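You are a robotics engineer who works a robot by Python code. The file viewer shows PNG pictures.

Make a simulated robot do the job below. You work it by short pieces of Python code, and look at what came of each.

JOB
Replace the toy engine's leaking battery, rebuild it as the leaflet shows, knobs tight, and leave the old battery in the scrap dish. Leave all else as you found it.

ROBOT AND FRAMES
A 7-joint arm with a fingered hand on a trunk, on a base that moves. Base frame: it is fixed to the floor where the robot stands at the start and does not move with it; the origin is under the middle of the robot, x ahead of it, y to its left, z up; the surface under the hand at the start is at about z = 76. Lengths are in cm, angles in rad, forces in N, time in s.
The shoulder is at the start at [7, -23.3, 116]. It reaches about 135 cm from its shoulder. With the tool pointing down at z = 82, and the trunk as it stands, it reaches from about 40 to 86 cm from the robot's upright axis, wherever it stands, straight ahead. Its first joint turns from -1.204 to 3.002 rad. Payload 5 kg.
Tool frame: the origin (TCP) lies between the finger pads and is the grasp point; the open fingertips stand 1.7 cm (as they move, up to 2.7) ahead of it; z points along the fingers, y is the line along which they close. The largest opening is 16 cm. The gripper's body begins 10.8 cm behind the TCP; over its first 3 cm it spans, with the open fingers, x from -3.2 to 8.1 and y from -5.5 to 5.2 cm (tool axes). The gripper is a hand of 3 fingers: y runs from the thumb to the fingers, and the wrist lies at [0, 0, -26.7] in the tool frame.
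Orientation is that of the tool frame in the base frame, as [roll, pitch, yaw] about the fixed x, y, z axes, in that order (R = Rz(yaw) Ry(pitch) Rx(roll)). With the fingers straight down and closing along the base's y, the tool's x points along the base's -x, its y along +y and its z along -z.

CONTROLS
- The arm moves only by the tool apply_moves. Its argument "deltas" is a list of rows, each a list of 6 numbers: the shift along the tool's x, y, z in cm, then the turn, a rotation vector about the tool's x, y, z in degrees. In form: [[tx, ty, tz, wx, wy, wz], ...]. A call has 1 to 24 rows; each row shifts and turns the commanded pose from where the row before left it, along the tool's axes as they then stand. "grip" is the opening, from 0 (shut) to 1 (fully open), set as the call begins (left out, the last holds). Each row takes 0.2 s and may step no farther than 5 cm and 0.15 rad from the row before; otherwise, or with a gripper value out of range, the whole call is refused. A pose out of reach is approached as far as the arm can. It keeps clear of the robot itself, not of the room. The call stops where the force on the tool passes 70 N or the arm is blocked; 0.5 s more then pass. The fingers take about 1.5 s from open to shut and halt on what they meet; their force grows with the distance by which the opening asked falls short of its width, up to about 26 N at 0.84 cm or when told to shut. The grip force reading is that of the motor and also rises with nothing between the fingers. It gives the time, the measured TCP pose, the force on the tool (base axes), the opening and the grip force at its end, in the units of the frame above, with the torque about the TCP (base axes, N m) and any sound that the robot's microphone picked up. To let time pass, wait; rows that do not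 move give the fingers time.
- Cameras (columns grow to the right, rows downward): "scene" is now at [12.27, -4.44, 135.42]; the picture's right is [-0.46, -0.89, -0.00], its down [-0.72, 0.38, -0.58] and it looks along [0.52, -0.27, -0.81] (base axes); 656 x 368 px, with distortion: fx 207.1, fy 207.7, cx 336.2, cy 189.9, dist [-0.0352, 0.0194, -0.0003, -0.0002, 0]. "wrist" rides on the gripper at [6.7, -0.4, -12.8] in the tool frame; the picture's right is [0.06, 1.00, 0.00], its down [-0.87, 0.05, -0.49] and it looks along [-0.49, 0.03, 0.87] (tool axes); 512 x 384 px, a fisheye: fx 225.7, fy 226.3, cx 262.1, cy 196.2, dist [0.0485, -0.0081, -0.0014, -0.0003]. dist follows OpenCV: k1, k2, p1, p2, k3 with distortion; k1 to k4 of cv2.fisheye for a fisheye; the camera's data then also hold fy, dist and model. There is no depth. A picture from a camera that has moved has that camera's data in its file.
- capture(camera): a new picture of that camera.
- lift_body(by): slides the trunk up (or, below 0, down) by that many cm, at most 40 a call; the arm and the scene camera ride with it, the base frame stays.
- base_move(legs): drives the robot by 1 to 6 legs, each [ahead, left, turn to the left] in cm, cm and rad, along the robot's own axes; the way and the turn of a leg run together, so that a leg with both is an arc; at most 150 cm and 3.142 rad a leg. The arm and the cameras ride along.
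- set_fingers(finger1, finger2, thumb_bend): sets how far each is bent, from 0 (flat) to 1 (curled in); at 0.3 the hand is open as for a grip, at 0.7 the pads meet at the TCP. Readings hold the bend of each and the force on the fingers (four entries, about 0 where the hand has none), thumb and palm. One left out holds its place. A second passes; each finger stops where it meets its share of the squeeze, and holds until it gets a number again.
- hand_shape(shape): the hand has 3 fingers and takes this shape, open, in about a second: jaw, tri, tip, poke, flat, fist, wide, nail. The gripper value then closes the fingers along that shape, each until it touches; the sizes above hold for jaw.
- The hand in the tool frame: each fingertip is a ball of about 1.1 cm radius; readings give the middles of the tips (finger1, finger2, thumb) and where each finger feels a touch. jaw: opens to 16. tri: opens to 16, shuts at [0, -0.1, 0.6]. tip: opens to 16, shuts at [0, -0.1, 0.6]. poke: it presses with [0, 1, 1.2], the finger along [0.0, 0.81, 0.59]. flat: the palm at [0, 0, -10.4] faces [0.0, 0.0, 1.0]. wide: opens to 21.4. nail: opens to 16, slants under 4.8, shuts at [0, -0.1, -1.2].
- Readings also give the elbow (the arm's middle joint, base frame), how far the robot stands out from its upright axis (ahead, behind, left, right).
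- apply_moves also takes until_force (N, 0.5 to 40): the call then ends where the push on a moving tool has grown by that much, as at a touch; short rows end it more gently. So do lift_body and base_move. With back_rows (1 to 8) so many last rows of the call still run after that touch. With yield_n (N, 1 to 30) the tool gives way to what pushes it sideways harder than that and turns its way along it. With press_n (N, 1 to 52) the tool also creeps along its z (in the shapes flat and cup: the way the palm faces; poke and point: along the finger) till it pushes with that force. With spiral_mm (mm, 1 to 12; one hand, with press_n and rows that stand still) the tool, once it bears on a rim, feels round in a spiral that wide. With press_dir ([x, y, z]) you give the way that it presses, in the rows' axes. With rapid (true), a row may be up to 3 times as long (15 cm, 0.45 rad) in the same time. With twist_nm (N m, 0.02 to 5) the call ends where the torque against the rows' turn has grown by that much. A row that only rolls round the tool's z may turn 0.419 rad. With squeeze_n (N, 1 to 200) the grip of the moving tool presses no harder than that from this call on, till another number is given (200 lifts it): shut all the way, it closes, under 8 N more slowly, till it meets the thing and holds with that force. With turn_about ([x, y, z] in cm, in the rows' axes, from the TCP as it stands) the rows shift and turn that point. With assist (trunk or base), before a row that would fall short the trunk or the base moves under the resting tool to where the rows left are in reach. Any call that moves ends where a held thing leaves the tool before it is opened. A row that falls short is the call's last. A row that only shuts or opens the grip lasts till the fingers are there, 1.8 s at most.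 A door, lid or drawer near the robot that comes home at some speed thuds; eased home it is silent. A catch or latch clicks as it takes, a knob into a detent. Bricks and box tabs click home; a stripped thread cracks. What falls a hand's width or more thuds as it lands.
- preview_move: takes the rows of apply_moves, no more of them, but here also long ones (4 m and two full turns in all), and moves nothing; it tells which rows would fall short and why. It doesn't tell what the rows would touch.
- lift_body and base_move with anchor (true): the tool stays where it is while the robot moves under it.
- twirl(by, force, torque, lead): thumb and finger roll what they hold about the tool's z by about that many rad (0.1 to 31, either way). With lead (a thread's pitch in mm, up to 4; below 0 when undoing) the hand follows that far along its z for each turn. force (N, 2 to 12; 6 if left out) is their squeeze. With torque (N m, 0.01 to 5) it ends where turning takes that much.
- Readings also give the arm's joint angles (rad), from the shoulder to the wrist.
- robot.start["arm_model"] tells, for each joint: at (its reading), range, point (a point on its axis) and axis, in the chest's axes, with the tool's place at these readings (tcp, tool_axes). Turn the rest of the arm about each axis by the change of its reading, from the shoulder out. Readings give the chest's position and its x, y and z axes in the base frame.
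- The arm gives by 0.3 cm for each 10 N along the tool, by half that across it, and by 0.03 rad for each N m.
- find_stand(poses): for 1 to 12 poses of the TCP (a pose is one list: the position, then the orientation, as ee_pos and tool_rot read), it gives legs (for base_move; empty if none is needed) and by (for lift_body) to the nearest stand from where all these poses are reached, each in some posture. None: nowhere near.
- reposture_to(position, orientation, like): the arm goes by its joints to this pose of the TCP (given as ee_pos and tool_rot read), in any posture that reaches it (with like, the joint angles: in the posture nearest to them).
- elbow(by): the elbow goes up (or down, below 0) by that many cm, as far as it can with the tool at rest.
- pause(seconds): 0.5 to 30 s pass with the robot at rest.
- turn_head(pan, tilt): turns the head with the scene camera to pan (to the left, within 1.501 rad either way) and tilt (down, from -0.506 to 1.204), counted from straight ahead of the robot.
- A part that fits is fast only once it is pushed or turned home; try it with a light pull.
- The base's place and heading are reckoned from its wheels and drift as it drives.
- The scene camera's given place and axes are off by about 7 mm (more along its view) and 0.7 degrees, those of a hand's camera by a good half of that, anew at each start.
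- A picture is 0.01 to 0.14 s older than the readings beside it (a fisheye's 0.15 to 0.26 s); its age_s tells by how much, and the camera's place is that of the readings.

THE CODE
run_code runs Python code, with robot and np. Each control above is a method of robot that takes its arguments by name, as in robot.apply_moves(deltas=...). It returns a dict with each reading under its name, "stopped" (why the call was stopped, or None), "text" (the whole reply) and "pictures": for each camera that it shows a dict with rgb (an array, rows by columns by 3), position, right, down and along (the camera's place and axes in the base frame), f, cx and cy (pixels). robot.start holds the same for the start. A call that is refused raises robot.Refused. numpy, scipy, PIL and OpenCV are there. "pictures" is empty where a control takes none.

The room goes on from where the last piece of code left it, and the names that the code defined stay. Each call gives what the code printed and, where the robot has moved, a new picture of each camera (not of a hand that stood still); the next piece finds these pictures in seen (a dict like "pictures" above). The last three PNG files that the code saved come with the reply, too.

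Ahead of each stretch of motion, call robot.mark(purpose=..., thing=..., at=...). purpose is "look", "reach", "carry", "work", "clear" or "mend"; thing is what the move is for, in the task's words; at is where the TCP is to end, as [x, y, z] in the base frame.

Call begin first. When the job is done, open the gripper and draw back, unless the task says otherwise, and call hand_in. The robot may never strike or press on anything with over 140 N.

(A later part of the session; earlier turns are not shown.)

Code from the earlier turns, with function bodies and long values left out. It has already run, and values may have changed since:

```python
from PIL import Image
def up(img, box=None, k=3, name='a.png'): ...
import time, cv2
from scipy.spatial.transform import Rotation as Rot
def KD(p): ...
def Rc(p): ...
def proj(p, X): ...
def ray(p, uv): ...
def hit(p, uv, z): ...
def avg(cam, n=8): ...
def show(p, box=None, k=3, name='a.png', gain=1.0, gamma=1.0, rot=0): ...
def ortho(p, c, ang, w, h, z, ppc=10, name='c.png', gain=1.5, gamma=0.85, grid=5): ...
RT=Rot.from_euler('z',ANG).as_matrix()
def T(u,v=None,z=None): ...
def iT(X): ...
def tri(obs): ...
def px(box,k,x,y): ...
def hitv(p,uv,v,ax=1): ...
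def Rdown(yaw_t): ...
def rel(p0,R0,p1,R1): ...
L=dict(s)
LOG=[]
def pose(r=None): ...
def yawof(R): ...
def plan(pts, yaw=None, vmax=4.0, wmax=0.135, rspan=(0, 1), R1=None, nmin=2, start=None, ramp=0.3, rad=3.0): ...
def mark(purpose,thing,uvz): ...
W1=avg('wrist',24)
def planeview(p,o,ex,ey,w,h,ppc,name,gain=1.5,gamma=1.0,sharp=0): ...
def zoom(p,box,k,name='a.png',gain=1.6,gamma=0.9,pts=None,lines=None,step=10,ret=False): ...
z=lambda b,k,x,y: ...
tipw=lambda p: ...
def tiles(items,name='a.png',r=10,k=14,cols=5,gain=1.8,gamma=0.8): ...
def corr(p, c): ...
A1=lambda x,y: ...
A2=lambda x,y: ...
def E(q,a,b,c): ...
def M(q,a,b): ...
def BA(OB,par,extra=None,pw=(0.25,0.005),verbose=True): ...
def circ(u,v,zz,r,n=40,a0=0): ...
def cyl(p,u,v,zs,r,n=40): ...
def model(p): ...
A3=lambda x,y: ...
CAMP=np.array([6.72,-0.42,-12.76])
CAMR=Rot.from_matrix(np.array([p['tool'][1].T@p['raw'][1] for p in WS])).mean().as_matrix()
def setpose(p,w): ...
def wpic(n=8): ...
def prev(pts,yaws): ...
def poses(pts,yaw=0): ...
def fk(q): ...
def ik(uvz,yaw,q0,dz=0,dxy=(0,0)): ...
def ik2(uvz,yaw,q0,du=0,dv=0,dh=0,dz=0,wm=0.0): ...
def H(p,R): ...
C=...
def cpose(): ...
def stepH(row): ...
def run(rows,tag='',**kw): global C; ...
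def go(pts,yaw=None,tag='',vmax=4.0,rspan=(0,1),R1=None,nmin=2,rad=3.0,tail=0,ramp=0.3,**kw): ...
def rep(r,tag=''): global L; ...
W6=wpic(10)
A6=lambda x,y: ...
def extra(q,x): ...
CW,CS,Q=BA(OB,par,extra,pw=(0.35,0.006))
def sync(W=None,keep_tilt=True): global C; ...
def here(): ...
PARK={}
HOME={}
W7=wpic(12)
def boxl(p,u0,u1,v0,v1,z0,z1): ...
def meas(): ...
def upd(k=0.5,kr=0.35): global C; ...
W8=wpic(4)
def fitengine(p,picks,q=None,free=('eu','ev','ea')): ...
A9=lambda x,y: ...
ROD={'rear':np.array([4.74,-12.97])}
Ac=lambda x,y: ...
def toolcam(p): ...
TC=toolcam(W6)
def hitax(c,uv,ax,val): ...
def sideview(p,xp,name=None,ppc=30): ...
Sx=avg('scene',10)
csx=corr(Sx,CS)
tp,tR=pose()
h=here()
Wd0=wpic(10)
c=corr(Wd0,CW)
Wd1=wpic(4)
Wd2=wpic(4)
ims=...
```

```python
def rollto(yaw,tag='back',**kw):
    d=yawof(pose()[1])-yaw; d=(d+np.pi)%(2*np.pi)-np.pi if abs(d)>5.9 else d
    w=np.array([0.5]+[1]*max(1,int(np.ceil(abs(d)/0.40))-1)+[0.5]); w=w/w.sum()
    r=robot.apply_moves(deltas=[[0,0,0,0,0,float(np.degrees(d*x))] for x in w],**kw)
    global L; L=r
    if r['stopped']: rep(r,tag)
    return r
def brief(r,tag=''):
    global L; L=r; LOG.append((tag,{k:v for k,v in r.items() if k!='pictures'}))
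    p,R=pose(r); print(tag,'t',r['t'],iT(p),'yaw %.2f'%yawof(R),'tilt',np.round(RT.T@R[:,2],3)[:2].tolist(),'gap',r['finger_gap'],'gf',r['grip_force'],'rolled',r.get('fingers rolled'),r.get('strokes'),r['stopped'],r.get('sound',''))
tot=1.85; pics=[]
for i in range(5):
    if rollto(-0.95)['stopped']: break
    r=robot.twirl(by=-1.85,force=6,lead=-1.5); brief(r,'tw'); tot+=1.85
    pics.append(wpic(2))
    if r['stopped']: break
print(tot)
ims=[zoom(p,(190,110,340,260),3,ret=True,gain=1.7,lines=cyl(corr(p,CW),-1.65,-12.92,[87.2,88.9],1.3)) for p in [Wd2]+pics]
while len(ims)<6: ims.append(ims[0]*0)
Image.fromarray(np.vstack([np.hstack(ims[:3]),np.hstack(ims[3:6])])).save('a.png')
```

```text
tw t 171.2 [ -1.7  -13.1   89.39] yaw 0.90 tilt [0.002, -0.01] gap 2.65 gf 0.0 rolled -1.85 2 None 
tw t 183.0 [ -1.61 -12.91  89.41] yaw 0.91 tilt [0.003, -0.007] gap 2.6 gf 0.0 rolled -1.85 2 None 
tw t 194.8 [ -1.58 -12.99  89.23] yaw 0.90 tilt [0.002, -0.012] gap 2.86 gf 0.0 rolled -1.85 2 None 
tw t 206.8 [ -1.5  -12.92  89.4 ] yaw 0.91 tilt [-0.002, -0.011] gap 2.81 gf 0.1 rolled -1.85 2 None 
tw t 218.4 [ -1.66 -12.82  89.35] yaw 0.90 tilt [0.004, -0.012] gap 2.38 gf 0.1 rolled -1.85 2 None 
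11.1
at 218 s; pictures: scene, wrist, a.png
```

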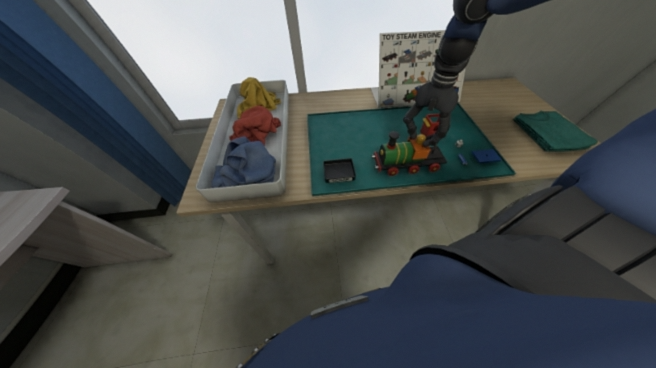

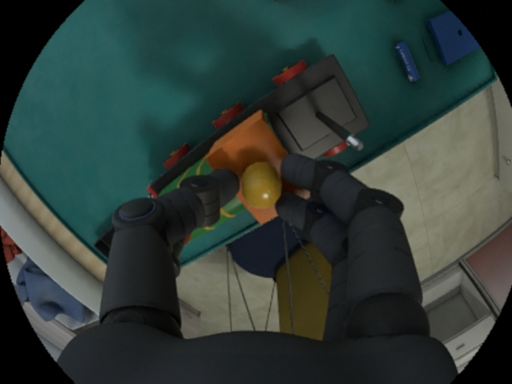

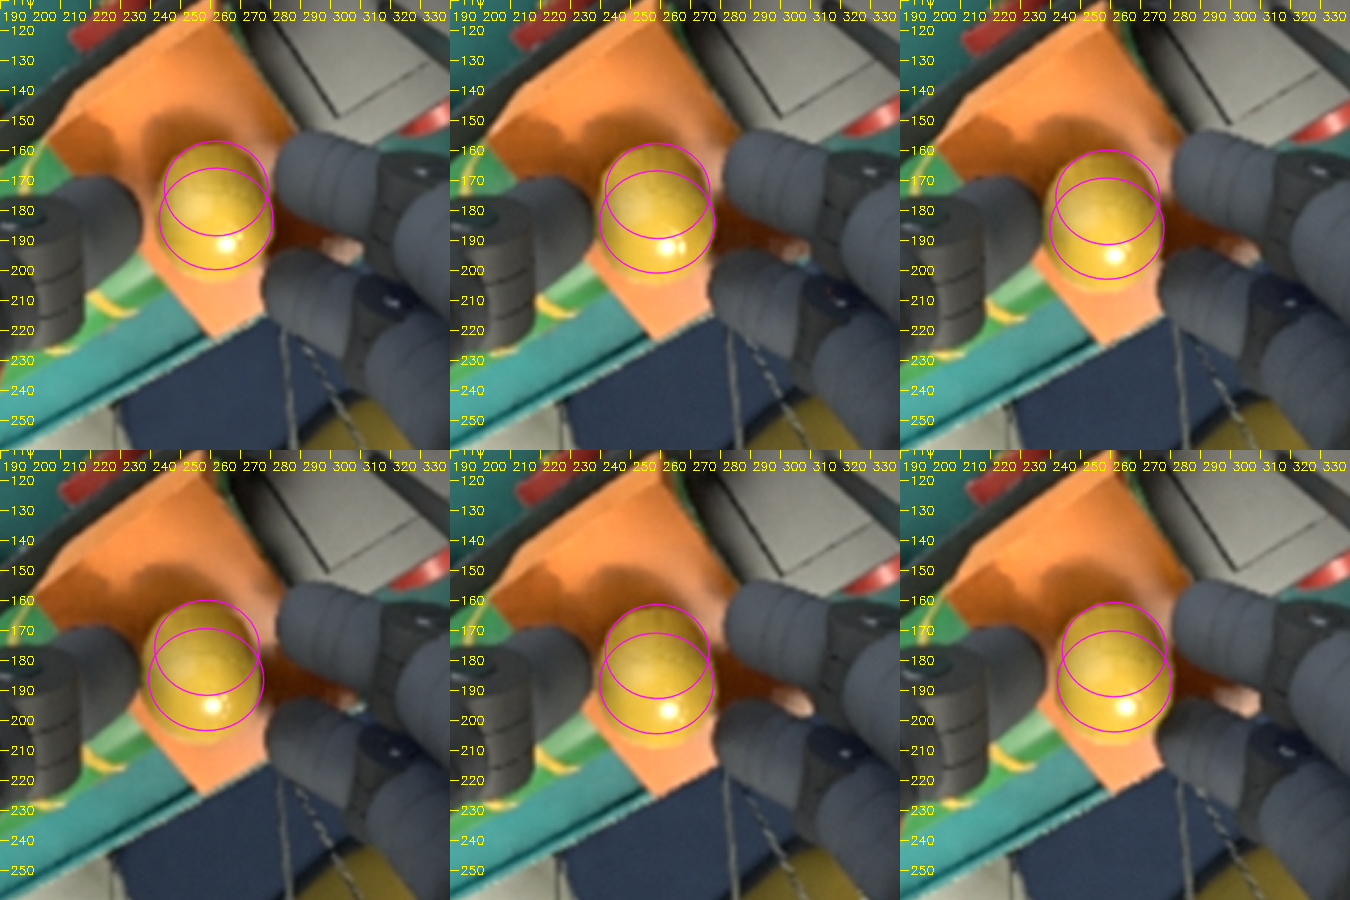

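```python
pics=[pics[-1]]
for i in range(5):
    if rollto(-0.95)['stopped']: break
    r=robot.twirl(by=-1.85,force=6,lead=-2.5); brief(r,'tw'); tot+=1.85
    pics.append(wpic(2))
    if r['stopped']: break
print(tot)
ims=[zoom(p,(190,110,340,260),3,ret=True,gain=1.7,lines=cyl(corr(p,CW),-1.65,-12.92,[87.2,88.9],1.3)) for p in pics]
while len(ims)<6: ims.append(ims[0]*0)
Image.fromarray(np.vstack([np.hstack(ims[:3]),np.hstack(ims[3:6])])).save('a.png')
```

```text
tw t 230.3 [ -1.8  -13.03  89.37] yaw 0.90 tilt [0.005, -0.019] gap 2.36 gf 0.0 rolled -1.85 2 None 
tw t 241.9 [ -1.52 -12.9   89.5 ] yaw 0.91 tilt [0.009, -0.021] gap 2.67 gf 0.1 rolled -1.85 2 None 
tw t 253.9 [ -1.73 -13.05  89.64] yaw 0.90 tilt [0.013, -0.02] gap 2.47 gf 0.0 rolled -1.85 2 None 
tw t 265.7 [ -1.84 -12.94  89.46] yaw 0.90 tilt [0.011, -0.02] gap 2.81 gf 0.1 rolled -1.85 2 None 
tw t 275.5 [ -1.51 -12.99  90.  ] yaw 0.91 tilt [0.012, -0.025] gap 1.85 gf 4.0 rolled -1.85 2 it has come off its thread and is still held 
20.35
at 276 s; pictures: scene, wrist, a.png
```

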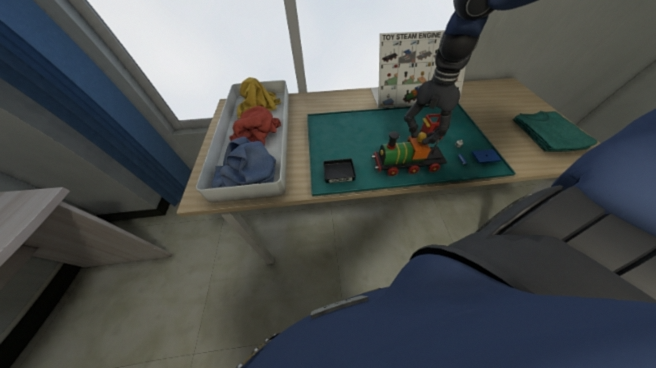

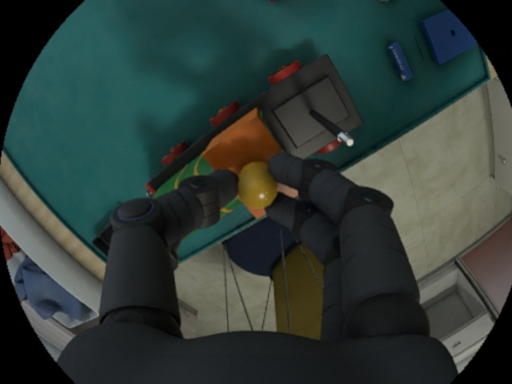

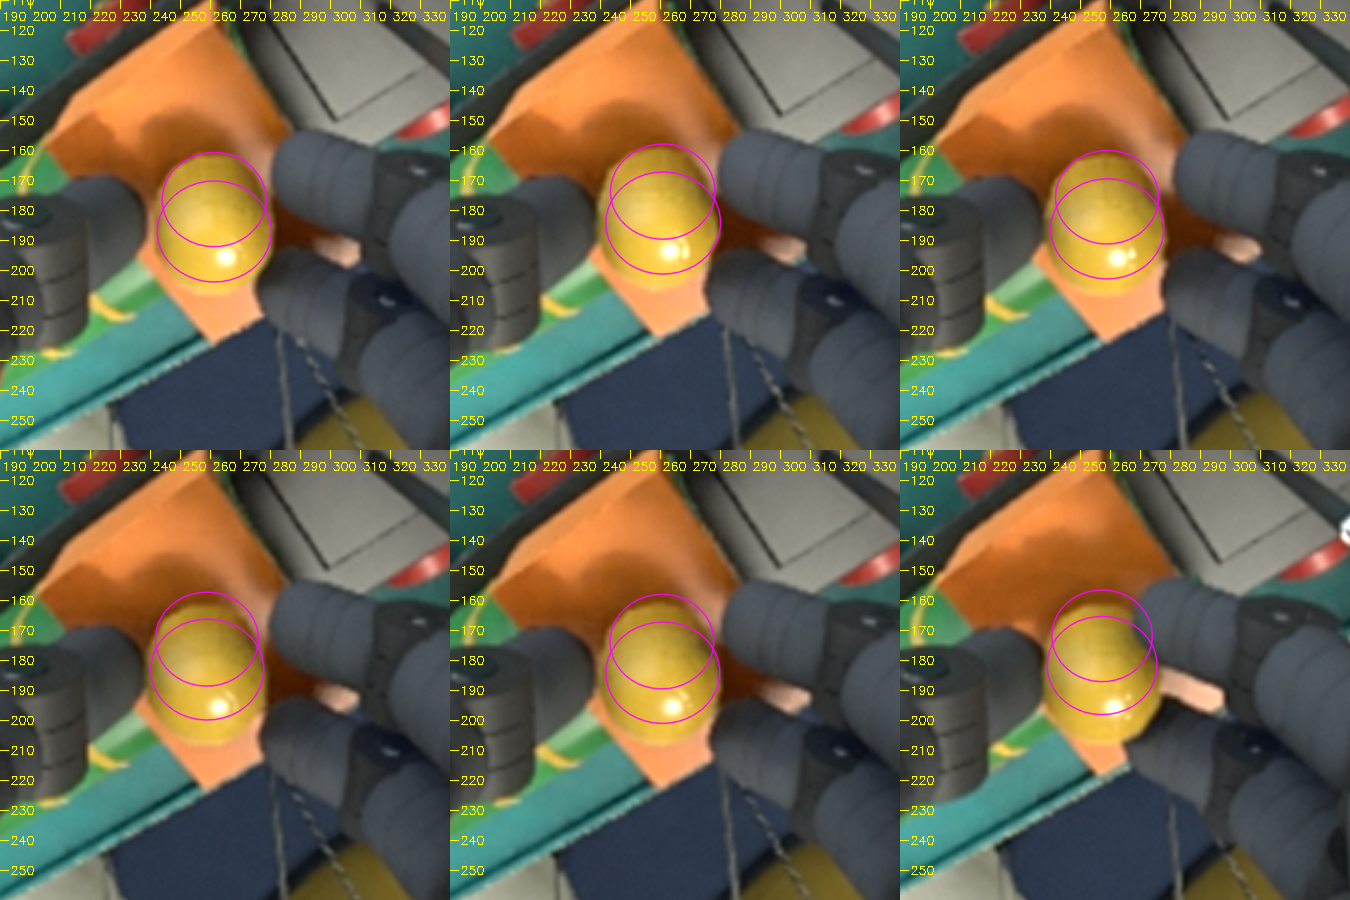

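```python
C=H(*pose()); 
p,R=pose(); p=0.6*p+0.4*(pics[-1]['raw'][0]-R@CAMP); C=H(p,R); h=here(); HOME['dome_off']=C.copy(); Wdome_off=pics[-1]
def yawed(yaw): return Rot.from_euler('z',yaw-yawof(C[:3,:3])).as_matrix()@C[:3,:3]
mark('carry','dome knob to the mat',(1,1,78.4))
go([(h[0],h[1],96),(1,1,93),(1,1,79.4)],R1=yawed(0.2),tag='carry',rspan=(0.1,0.9),rad=[2.5,7],ramp=0.25,vmax=3.2,squeeze_n=9); upd()
go([(1,1,77.6)],tag='set',vmax=0.25,ramp=0.01,until_force=3)
Wp=wpic(4); show(Wp,(150,90,380,290),4,'a.png',1.8,0.85)
```

```text
carry t 278.3 uvz [ 0.89  1.03 79.53] yaw 0.196 tilt [-0.003, -0.027] F [ 0.1  0.8 -0.2] tq [-0.02, 0.02, -0.02] gap 1.86 gf 5.8
    finger forces: [2.8, 3.0, 0.0, 0.0, 4.6, 0.0]
    fingertips: [[1.49, 1.53, 0.6], [-1.51, 1.46, 0.6], [0.0, -2.41, 0.42]]
    touch: [[0.81, 1.01, 0.54], [-1.06, 0.82, 0.42], [-0.04, -1.49, 0.29]]
    cmd [ 1.   1.  79.4] yaw 0.200 err [-0.11  0.03  0.13] q [-0.564, 2.084, 0.15, 1.932, -0.998, 0.262, -0.787]
set t 280.0 uvz [ 1.    1.11 78.6 ] yaw 0.200 tilt [-0.003, -0.028] F [-1.1  1.  -0.1] tq [-0.03, -0.01, 0.0] gap 1.85 gf 6.3
    finger forces: [2.8, 3.0, 0.1, 0.1, 4.8, 0.0]
    fingertips: [[1.49, 1.53, 0.6], [-1.51, 1.46, 0.6], [0.0, -2.41, 0.42]]
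    touch: [[0.79, 1.03, 0.47], [-1.12, 0.75, 0.44], [0.12, -1.56, 0.36]]
    stopped in row 6: the force on the tool changed by as much as was asked; the commanded pose now lies on the row's line, as far along as the tool got
    cmd [ 0.97  1.01 78.6 ] yaw 0.198 err [ 0.03  0.1  -0.  ] q [-0.579, 2.08, 0.15, 1.927, -0.986, 0.25, -0.791]
at 280 s; pictures: scene, wrist, a.png
```

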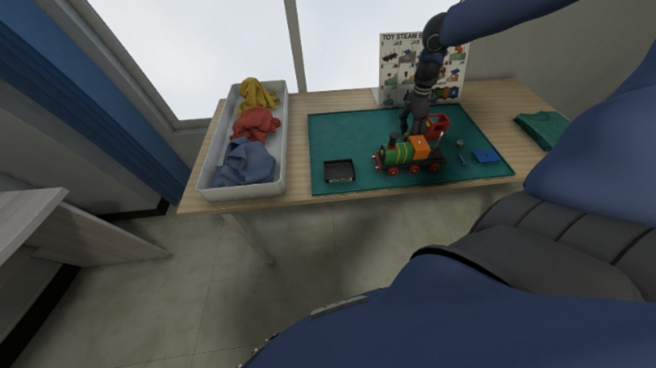

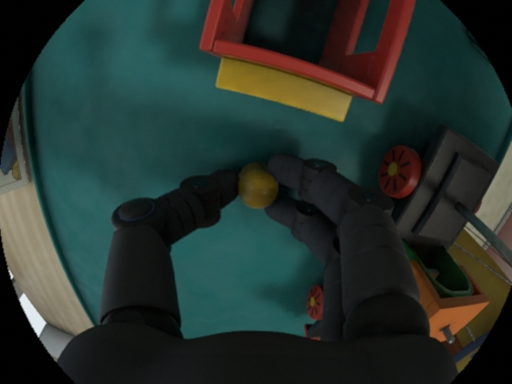

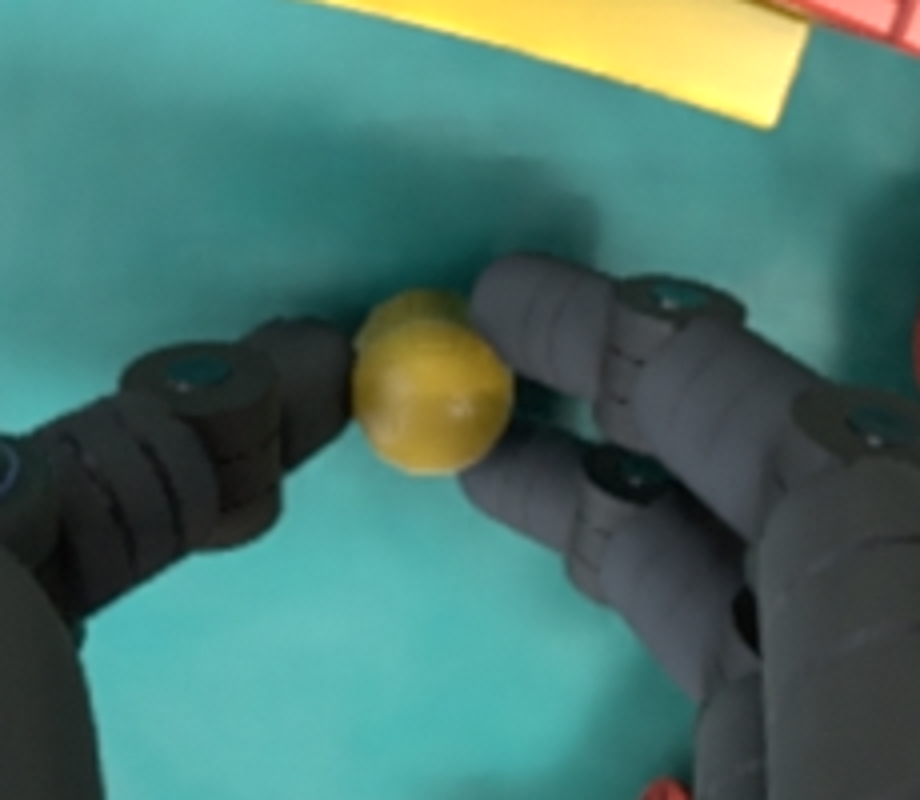

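```python
mark('clear','dome knob',(1,1,85))
run([[0,0,0.08,0,0,0]],'open',grip=0.25); run([[0]*6],'open',grip=0.25); upd(0.4); PARK['dome']=C.copy(); Wdomepark=wpic(4)
h=here()
mark('reach','chimney knob',(-11.6,-13,89.5))
go([(h[0],h[1],96.5),(-11.6,-12.98,97),(-11.6,-12.98,95)],yaw=0.0,tag='over',rad=[9,1.8],rspan=(0.1,0.9),ramp=0.25); upd()
Wc0=wpic(10); c=corr(Wc0,CW)
zoom(Wc0,(190,40,340,260),5,'a.png',2.0,0.75,lines=cyl(c,-11.6,-12.98,[91.35,87.2,86.5],[1.72,1.42,1.42])+cyl(c,*ROD['mid'],[87.2,88.2],0.35))
show(Wdomepark,(150,90,380,290),3,'b.png',1.8,0.85)
ims=[zoom(W6,(90,0,180,50),8,ret=True,gain=2.4,gamma=0.7)[:400,:700],zoom(W1,(435,115,485,160),14,ret=True,gain=2.6,gamma=0.7)[:600,:700]]
Image.fromarray(np.vstack(ims)).save('c.png')
```

```text
open t 281.3 uvz [ 0.97  0.96 78.59] yaw 0.197 tilt [-0.003, -0.023] F [ 0.5 -1.5  3.1] tq [0.0, -0.1, 0.01] gap 4.78 gf 0.0
    finger forces: [0.0, 0.0, 0.0, 0.1, 2.7, 0.1]
    fingertips: [[1.48, 3.06, 0.73], [-1.52, 3.0, 0.66], [-0.03, -3.96, 0.53]]
    touch: [-, -, [0.51, -4.43, 1.88]]
    cmd [ 0.97  1.01 78.52] yaw 0.198 err [ 0.   -0.05  0.07] q [-0.579, 2.08, 0.15, 1.93, -0.986, 0.248, -0.787]
open t 282.0 uvz [ 0.84  0.99 78.66] yaw 0.198 tilt [-0.003, -0.022] F [-0.2  1.4  3.3] tq [-0.01, -0.15, -0.04] gap 4.63 gf 0.0
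    mean force: [-0.67, 0.07, 3.29]
    finger forces: [0.0, 0.0, 0.0, 0.0, 3.1, 0.1]
    fingertips: [[1.48, 3.06, 0.73], [-1.52, 3.0, 0.66], [0.04, -3.87, 0.46]]
    touch: [-, -, [0.51, -4.4, 1.93]]
    cmd [ 0.97  1.01 78.52] yaw 0.198 err [-0.13 -0.01  0.14] q [-0.578, 2.08, 0.15, 1.93, -0.984, 0.246, -0.787]
over t 284.8 uvz [-11.69 -12.91  94.74] yaw -0.000 tilt [0.001, -0.0] F [-0.7 -0.4 -0.1] tq [0.0, -0.01, -0.01] gap 3.94 gf 0.1
    finger forces: [0.0, 0.0, 0.0, 0.1, 0.0, 0.1]
    fingertips: [[1.48, 3.06, 0.73], [-1.52, 3.0, 0.66], [0.07, -3.24, 0.47]]
    cmd [-11.6  -12.98  95.  ] yaw 0.000 err [-0.09  0.07 -0.26] q [-0.283, 2.168, 0.29, 2.328, -1.131, 0.368, -0.195]
at 285 s; pictures: scene, wrist, a.png, b.png, c.png
```

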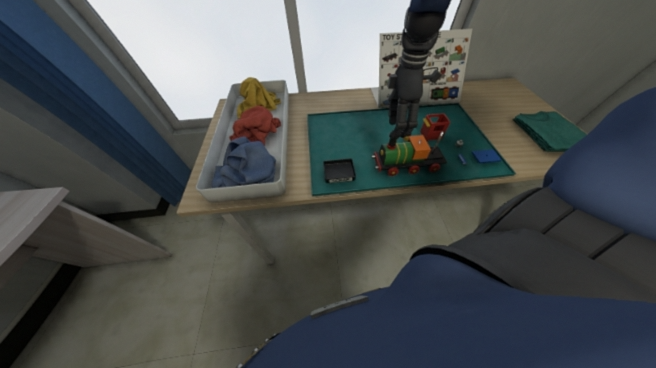

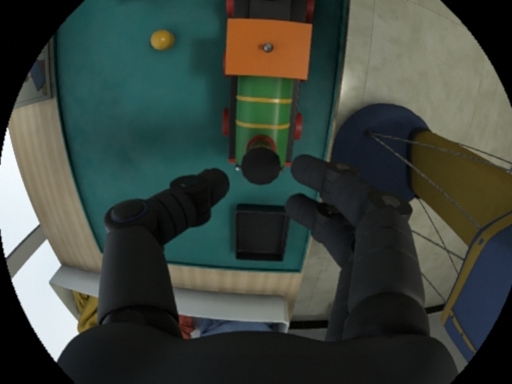

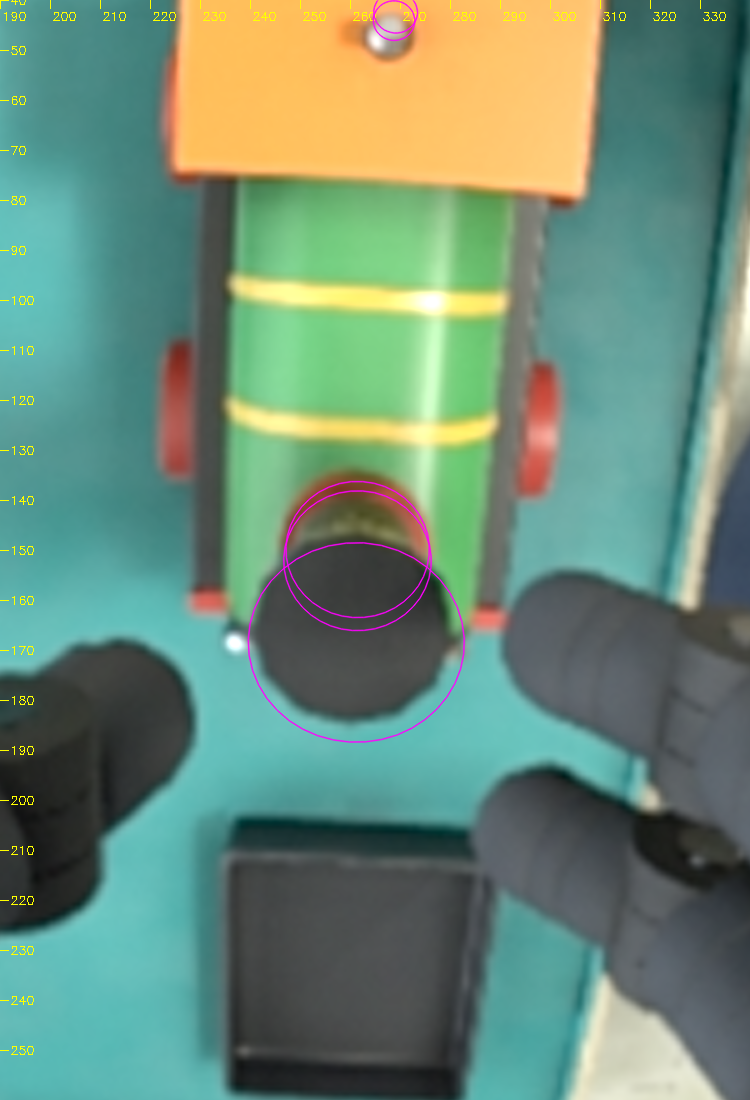

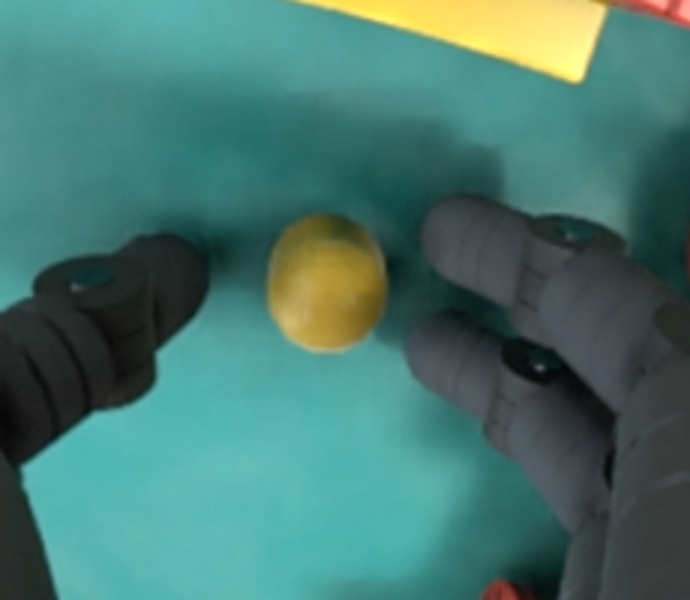

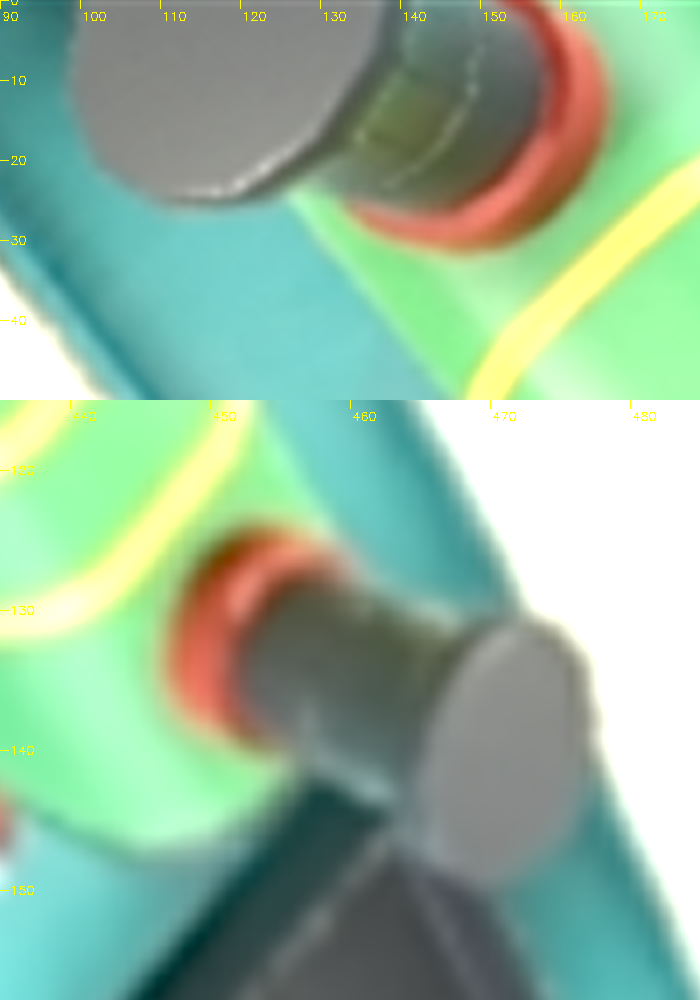

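```python
Ax=lambda x,y:z((190,40),5,x,y); c=corr(Wc0,CW)
print('tank front',iT(hit(c,[Ax(172,173),Ax(588,200)],87.17)))
print('mid rod',iT(hit(c,Ax(388,33),88.2)))
for zz in (90.9,91.35): print('cap',iT(hit(c,[Ax(352,533),Ax(352,721),Ax(256,628),Ax(451,630)],zz)))
print('ring',iT(hit(c,[Ax(355,470),Ax(281,545),Ax(430,548)],86.6)))
print('buffer beam',iT(hit(c,[Ax(188,602),Ax(507,620)],80.6)))
print(iT(Wc0['tool'][0]),iT(Wc0['raw'][0]-Wc0['tool'][1]@CAMP))
zoom(Wc0,(205,0,330,110),9,'a.png',1.8,0.8,lines=cyl(c,*ROD['mid'],[87.2,88.2],0.35)+boxl(c,-4.3,0.5,-16.6,-9.2,87.17,87.17))
for p in (Wd0,Wd2): 
    cc=corr(p,CW)
print('Wd0 tank',iT(hit(corr(Wd0,CW),[z((130,40),4.5,*q) for q in [(393,581),(582,713),(611,303),(775,432)]],87.17)))
```

```text
tank front [[ -4.53  -9.26  87.17]
 [ -4.47 -16.56  87.17]]
mid rod [ -2.02 -12.83  88.2 ]
cap [[ -9.88 -12.8   90.9 ]
 [-13.16 -13.02  90.9 ]
 [-11.59 -11.35  90.9 ]
 [-11.4  -14.51  90.9 ]]
cap [[ -9.74 -12.8   91.35]
 [-12.94 -13.01  91.35]
 [-11.4  -11.38  91.35]
 [-11.22 -14.46  91.35]]
ring [[ -9.95 -12.83  86.6 ]
 [-11.55 -11.47  86.6 ]
 [-11.41 -14.4   86.6 ]]
buffer beam [[-15.19  -8.8   80.6 ]
 [-15.12 -17.1   80.6 ]]
[-11.69 -12.91  94.74] [-11.66 -12.86  94.69]
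Wd0 tank [[  0.89  -9.32  87.17]
 [ -4.27  -9.36  87.17]
 [  0.99 -16.68  87.17]
 [ -3.15 -16.83  87.17]]
at 285 s; pictures: a.png
```

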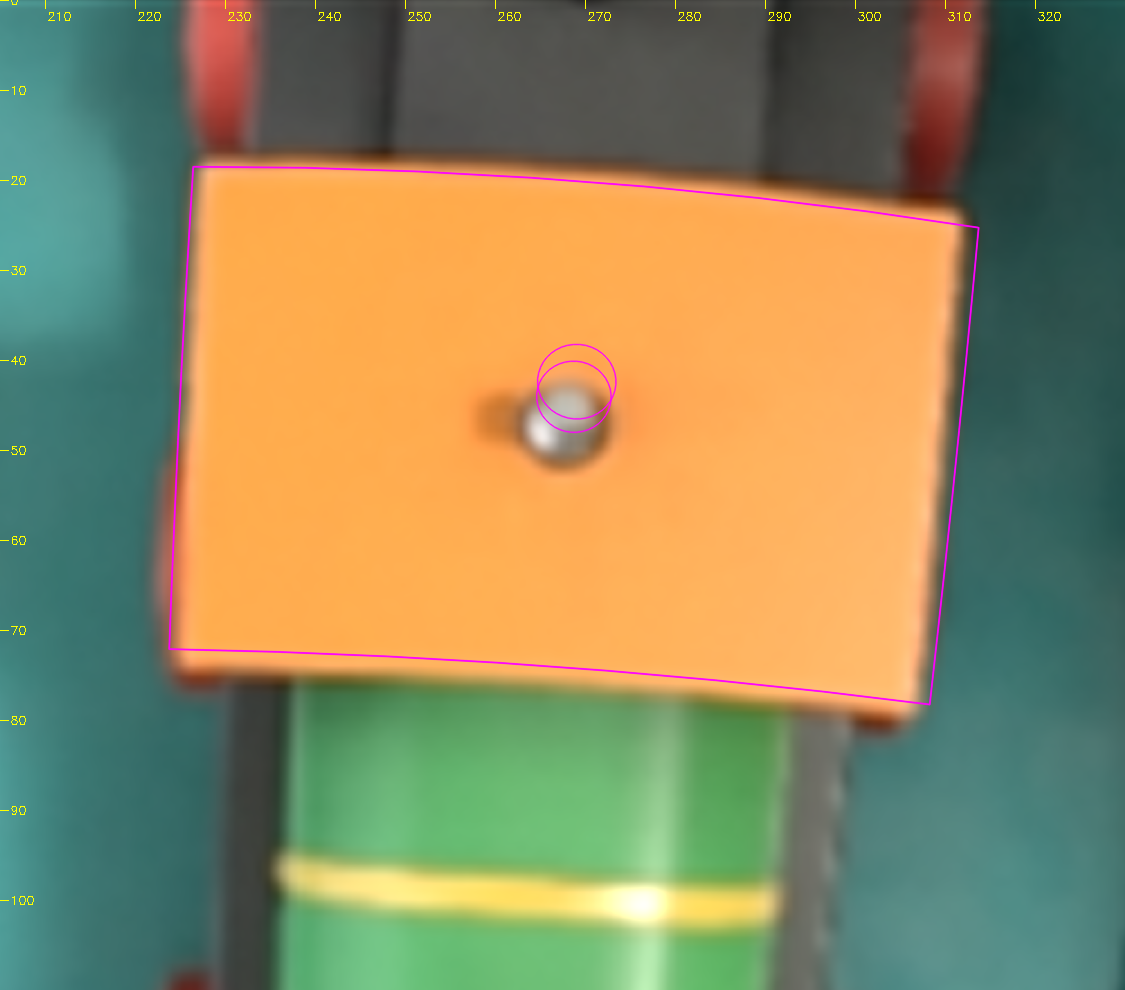

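```python
def tcpof(W): return iT(W['position']-W['tool'][1]@CAMP)
def aim(W,uv): return here()[:2]+np.array(uv)-tcpof(W)[:2]
t=aim(Wc0,(-11.42,-12.92)); print(t); ROD['front']=t.copy()
go([(t[0],t[1],93.6),(t[0],t[1],89.3)],yaw=0.0,tag='down',vmax=1.2,rad=0.7,grip=0.25); upd()
Wc1=wpic(4)
mark('work','chimney knob: unscrew',(t[0],t[1],90.3))
r=rep(robot.twirl(by=-25,force=6,lead=-2.0),'twirl')
Wc2=wpic(4)
ims=[zoom(p,(190,110,340,260),4.5,ret=True,gain=2.0,gamma=0.75) for p in (Wc1,Wc2)]
Image.fromarray(np.hstack(ims)).save('a.png')
```

```text
[-11.38 -12.97]
down t 286.4 uvz [-11.32 -13.    89.29] yaw -0.000 tilt [-0.0, -0.002] F [-0.3  0.1 -0.1] tq [-0.02, 0.0, 0.0] gap 3.94 gf 0.1
    finger forces: [0.0, 0.1, 0.1, 0.0, 0.0, 0.1]
    fingertips: [[1.48, 3.06, 0.73], [-1.52, 3.0, 0.66], [0.07, -3.24, 0.47]]
    cmd [-11.38 -12.97  89.3 ] yaw -0.000 err [ 0.07 -0.03 -0.01] q [-0.372, 2.135, 0.271, 2.337, -1.094, 0.262, -0.195]
twirl t 349.2 uvz [-11.45 -13.03  89.8 ] yaw 2.447 tilt [0.001, -0.012] F [-0.3 -0.8  0.4] tq [0.0, -0.04, -0.01] gap 2.25 gf 0.1
    mean force: [0.34, 0.3, 0.39]
    finger forces: [0.0, 0.0, 0.0, 0.0, 1.1, 0.1]
    fingertips: [[1.48, 2.23, 0.76], [-1.47, 2.08, 0.65], [-0.03, -2.36, 0.51]]
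    touch: [-, -, [-0.05, -1.32, 0.21]]
    fingers rolled: -15.01
    strokes: 6
at 349 s; pictures: scene, wrist, a.png
```

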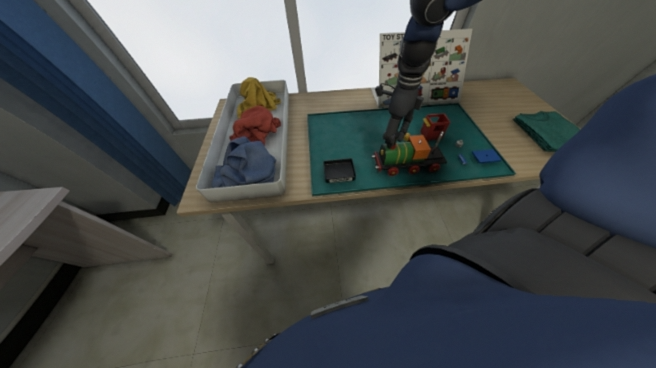

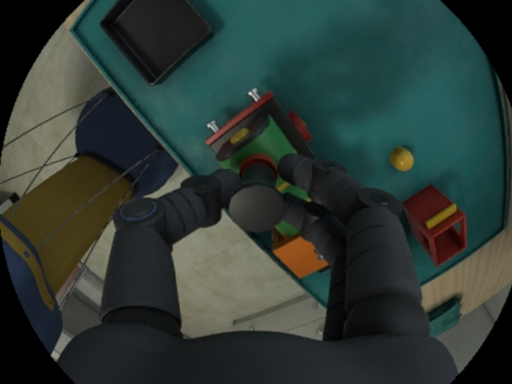

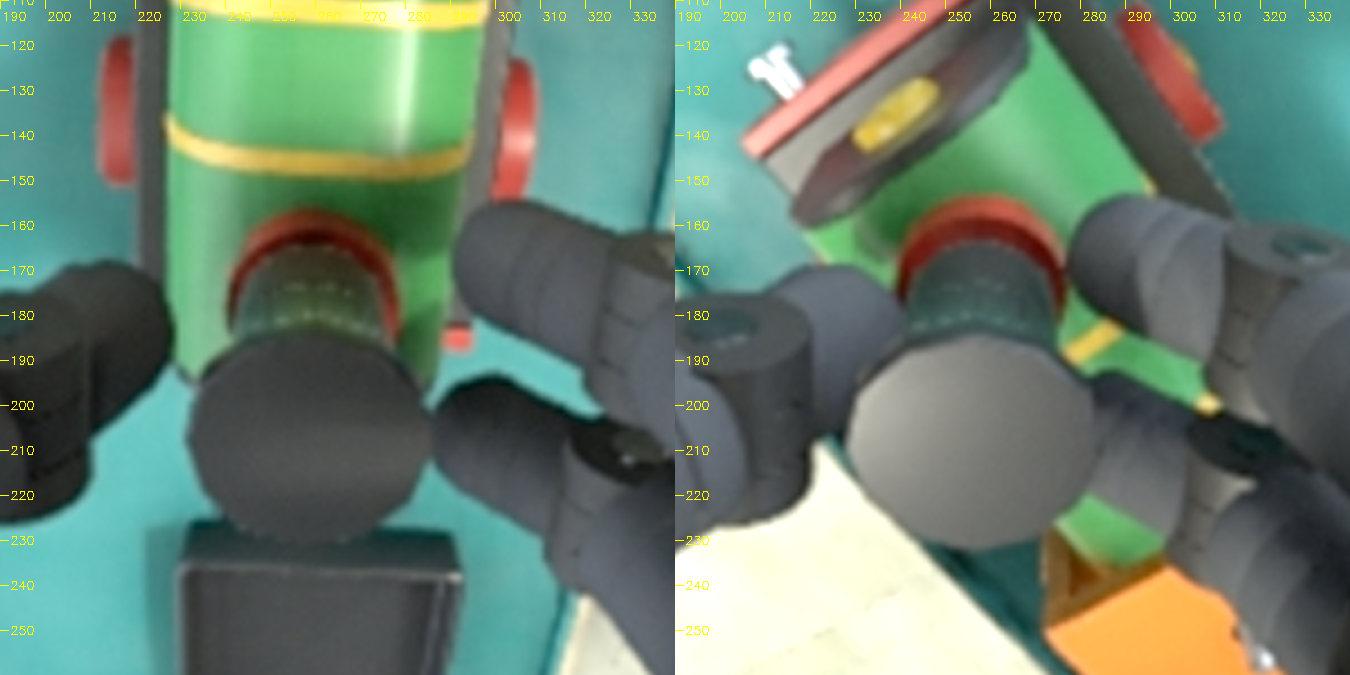

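```python
r=rep(robot.twirl(by=-12,force=6,lead=-2.0),'twirl')
Wc3=wpic(4)
zoom(Wc3,(190,110,340,260),5,gain=2.0,gamma=0.75)
```

```text
twirl t 379.3 uvz [-11.42 -12.96  90.34] yaw 2.447 tilt [0.002, -0.015] F [ 0.2 -0.2 -0.7] tq [-0.01, 0.03, -0.02] gap 1.5 gf 5.6
    finger forces: [2.8, 3.0, 0.0, 0.0, 4.4, 0.0]
    fingertips: [[1.44, 1.42, 0.57], [-1.53, 1.31, 0.54], [-0.03, -2.21, 0.37]]
    touch: [[0.99, 0.78, 0.52], [-0.89, 0.81, 0.49], [0.0, -1.17, 0.19]]
    fingers rolled: -6.283
    strokes: 3
    stopped: it has come off its thread and is still held
at 379 s; pictures: scene, wrist, a.png
```

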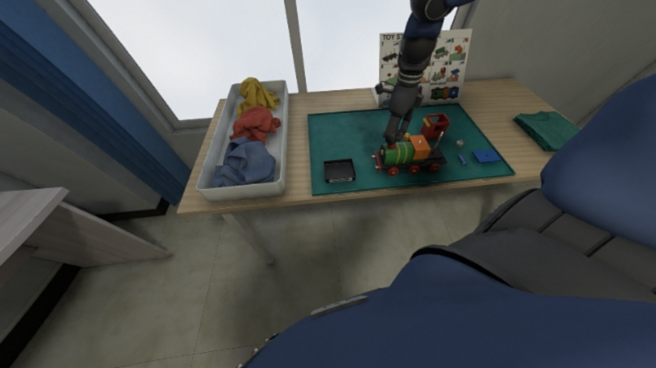

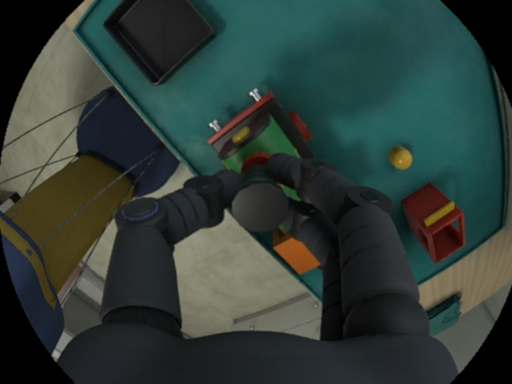

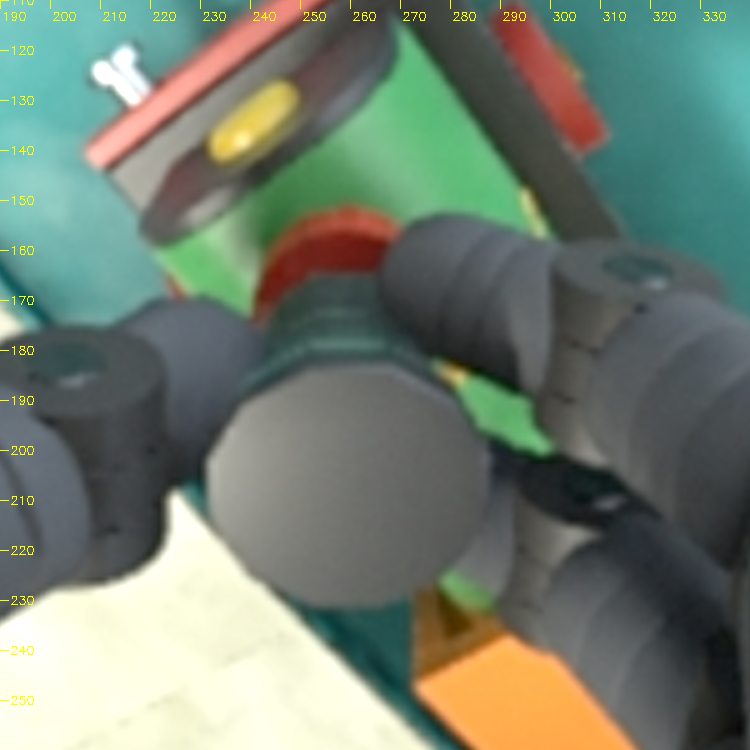

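```python
C=H(T(tcpof(Wc3)),pose()[1]); h=here(); HOME['chim_off']=C.copy(); print(h)
mark('carry','chimney knob to the mat',(-6.5,1,78.5))
go([(h[0],h[1],95),(-6.5,1,93),(-6.5,1,79.6)],R1=yawed(0.15),tag='carry',rspan=(0.05,0.95),rad=[2.5,7],ramp=0.15,vmax=3.2); upd()
go([(-6.5,1,77.6)],tag='set',vmax=0.25,ramp=0.01,until_force=3)
Wp=wpic(4); show(Wp,(150,90,380,290),4,'a.png',1.8,0.85)
```

```text
[-11.42 -12.95  90.36]
carry t 384.1 uvz [-6.46  0.92 79.65] yaw 0.149 tilt [-0.005, 0.01] F [ 0.   0.2 -0.3] tq [0.04, -0.01, 0.01] gap 1.43 gf 9.1
    finger forces: [4.2, 4.3, 0.0, 0.0, 7.2, 0.0]
    fingertips: [[1.44, 1.42, 0.57], [-1.53, 1.31, 0.54], [0.09, -2.12, 0.33]]
    touch: [[1.07, 0.84, 0.52], [-0.92, 0.72, 0.51], [0.02, -1.21, 0.34]]
    cmd [-6.5  1.  79.6] yaw 0.150 err [ 0.04 -0.08  0.05] q [-0.653, 2.15, 0.264, 1.995, -0.956, 0.216, -0.593]
set t 386.1 uvz [-6.38  0.94 78.42] yaw 0.151 tilt [-0.004, 0.008] F [ 0.7 -0.3  1.1] tq [0.01, 0.0, 0.0] gap 1.43 gf 9.5
    finger forces: [5.1, 4.3, 0.1, 0.0, 7.4, 0.0]
    fingertips: [[1.44, 1.42, 0.57], [-1.53, 1.31, 0.54], [0.09, -2.12, 0.33]]
    touch: [[1.13, 0.77, 0.71], [-0.89, 0.71, 0.5], [-0.07, -1.16, 0.29]]
    stopped in row 8: the force on the tool changed by as much as was asked; the commanded pose now lies on the row's line, as far along as the tool got
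    cmd [-6.49  0.98 78.42] yaw 0.150 err [ 0.11 -0.04 -0.  ] q [-0.672, 2.149, 0.262, 1.993, -0.942, 0.202, -0.593]
at 386 s; pictures: scene, wrist, a.png
```

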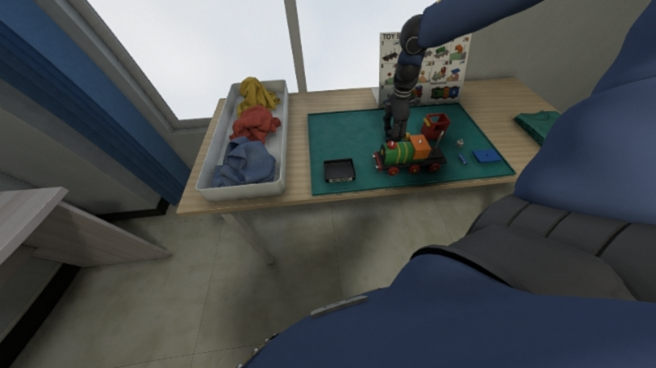

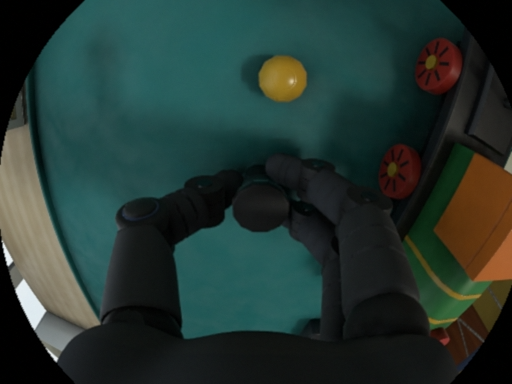

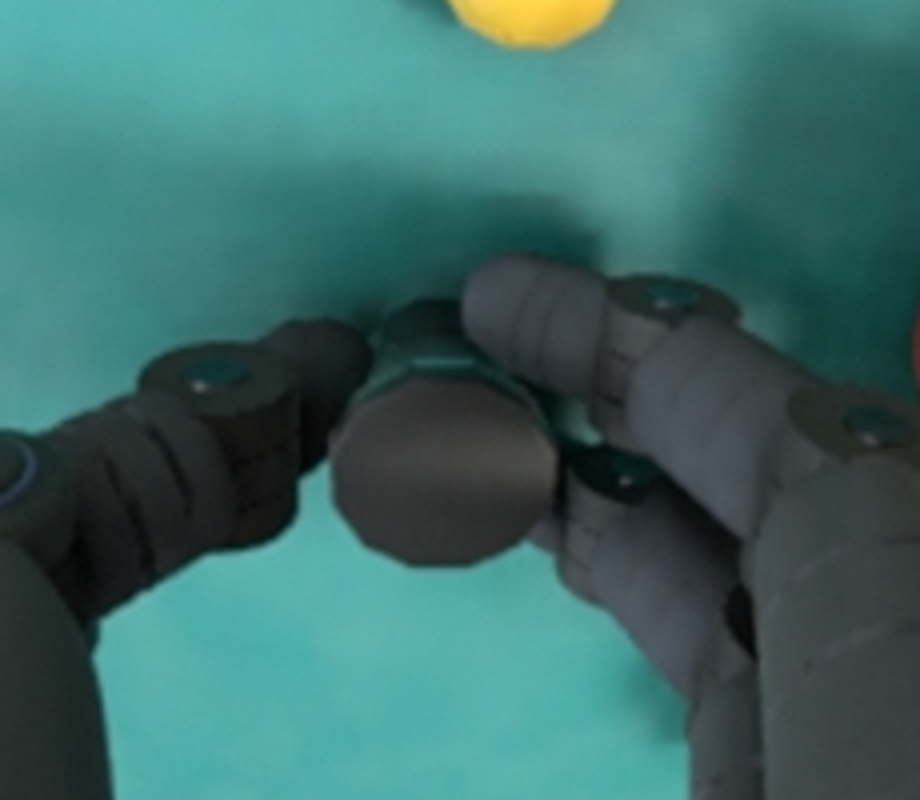

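```python
mark('clear','chimney knob',(-6.5,1,85))
run([[0]*6],'open',grip=0.27); upd(0.4); PARK['chim']=C.copy(); Wchimpark=wpic(4)
h=here()
ROD['front']=np.array([-11.42,-12.96])
mark('reach','red ring',(-11.42,-12.96,88))
go([(h[0],h[1],94.5),(-11.42,-12.96,95),(-11.42,-12.96,93)],yaw=0.0,tag='over',rad=[8,1.8],rspan=(0.2,0.9),ramp=0.25); upd()
rep(robot.hand_shape(shape='nail'),'nail')
Wr0=wpic(10); c=corr(Wr0,CW)
zoom(Wr0,(205,10,330,200),6,'a.png',1.8,0.8,lines=cyl(c,*ROD['front'],[87.2,86.5],1.45)+cyl(c,*ROD['front'],[88.2],0.3)+cyl(c,-1.85,-12.9,[88.2],0.3))
show(Wchimpark,(150,90,380,290),3,'b.png',1.8,0.85)
```

```text
open t 387.6 uvz [-6.4   0.92 78.47] yaw 0.149 tilt [-0.004, 0.008] F [-0.8  0.3  0.2] tq [0.0, 0.05, 0.0] gap 4.67 gf 8.9
    mean force: [0.18, 0.04, 0.69]
    finger forces: [1.0, 0.0, 0.0, 0.1, 0.0, 0.0]
    fingertips: [[1.45, 3.77, 0.59], [-1.5, 3.06, 0.6], [0.03, -3.27, 0.42]]
    touch: [[1.76, 3.73, 1.78], -, -]
    cmd [-6.49  0.98 78.42] yaw 0.150 err [ 0.09 -0.06  0.05] q [-0.672, 2.149, 0.262, 1.993, -0.942, 0.204, -0.593]
over t 390.1 uvz [-11.21 -12.93  92.9 ] yaw 0.005 tilt [-0.001, 0.002] F [ 0.1  0.3 -0.4] tq [-0.02, 0.01, -0.02] gap 4.31 gf 0.0
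    finger forces: [0.1, 0.0, 0.1, 0.0, 0.0, 0.1]
    fingertips: [[1.48, 3.24, 0.64], [-1.51, 3.24, 0.63], [0.03, -3.27, 0.42]]
    cmd [-11.42 -12.96  93.  ] yaw 0.000 err [ 0.21  0.03 -0.1 ] q [-0.304, 2.14, 0.291, 2.332, -1.141, 0.33, -0.206]
nail t 390.9 uvz [-11.24 -12.97  92.95] yaw 0.005 tilt [-0.001, 0.002] F [-0.4 -0.5 -0.4] tq [0.0, 0.01, -0.03] gap 15.87 gf 0.0
    finger forces: [0.0, 0.0, 0.0, 0.0, 0.0, 0.0]
    fingertips: [[1.58, 8.91, 0.65], [-1.52, 8.7, 0.73], [-0.11, -9.04, 0.46]]
at 391 s; pictures: scene, wrist, a.png, b.png
```

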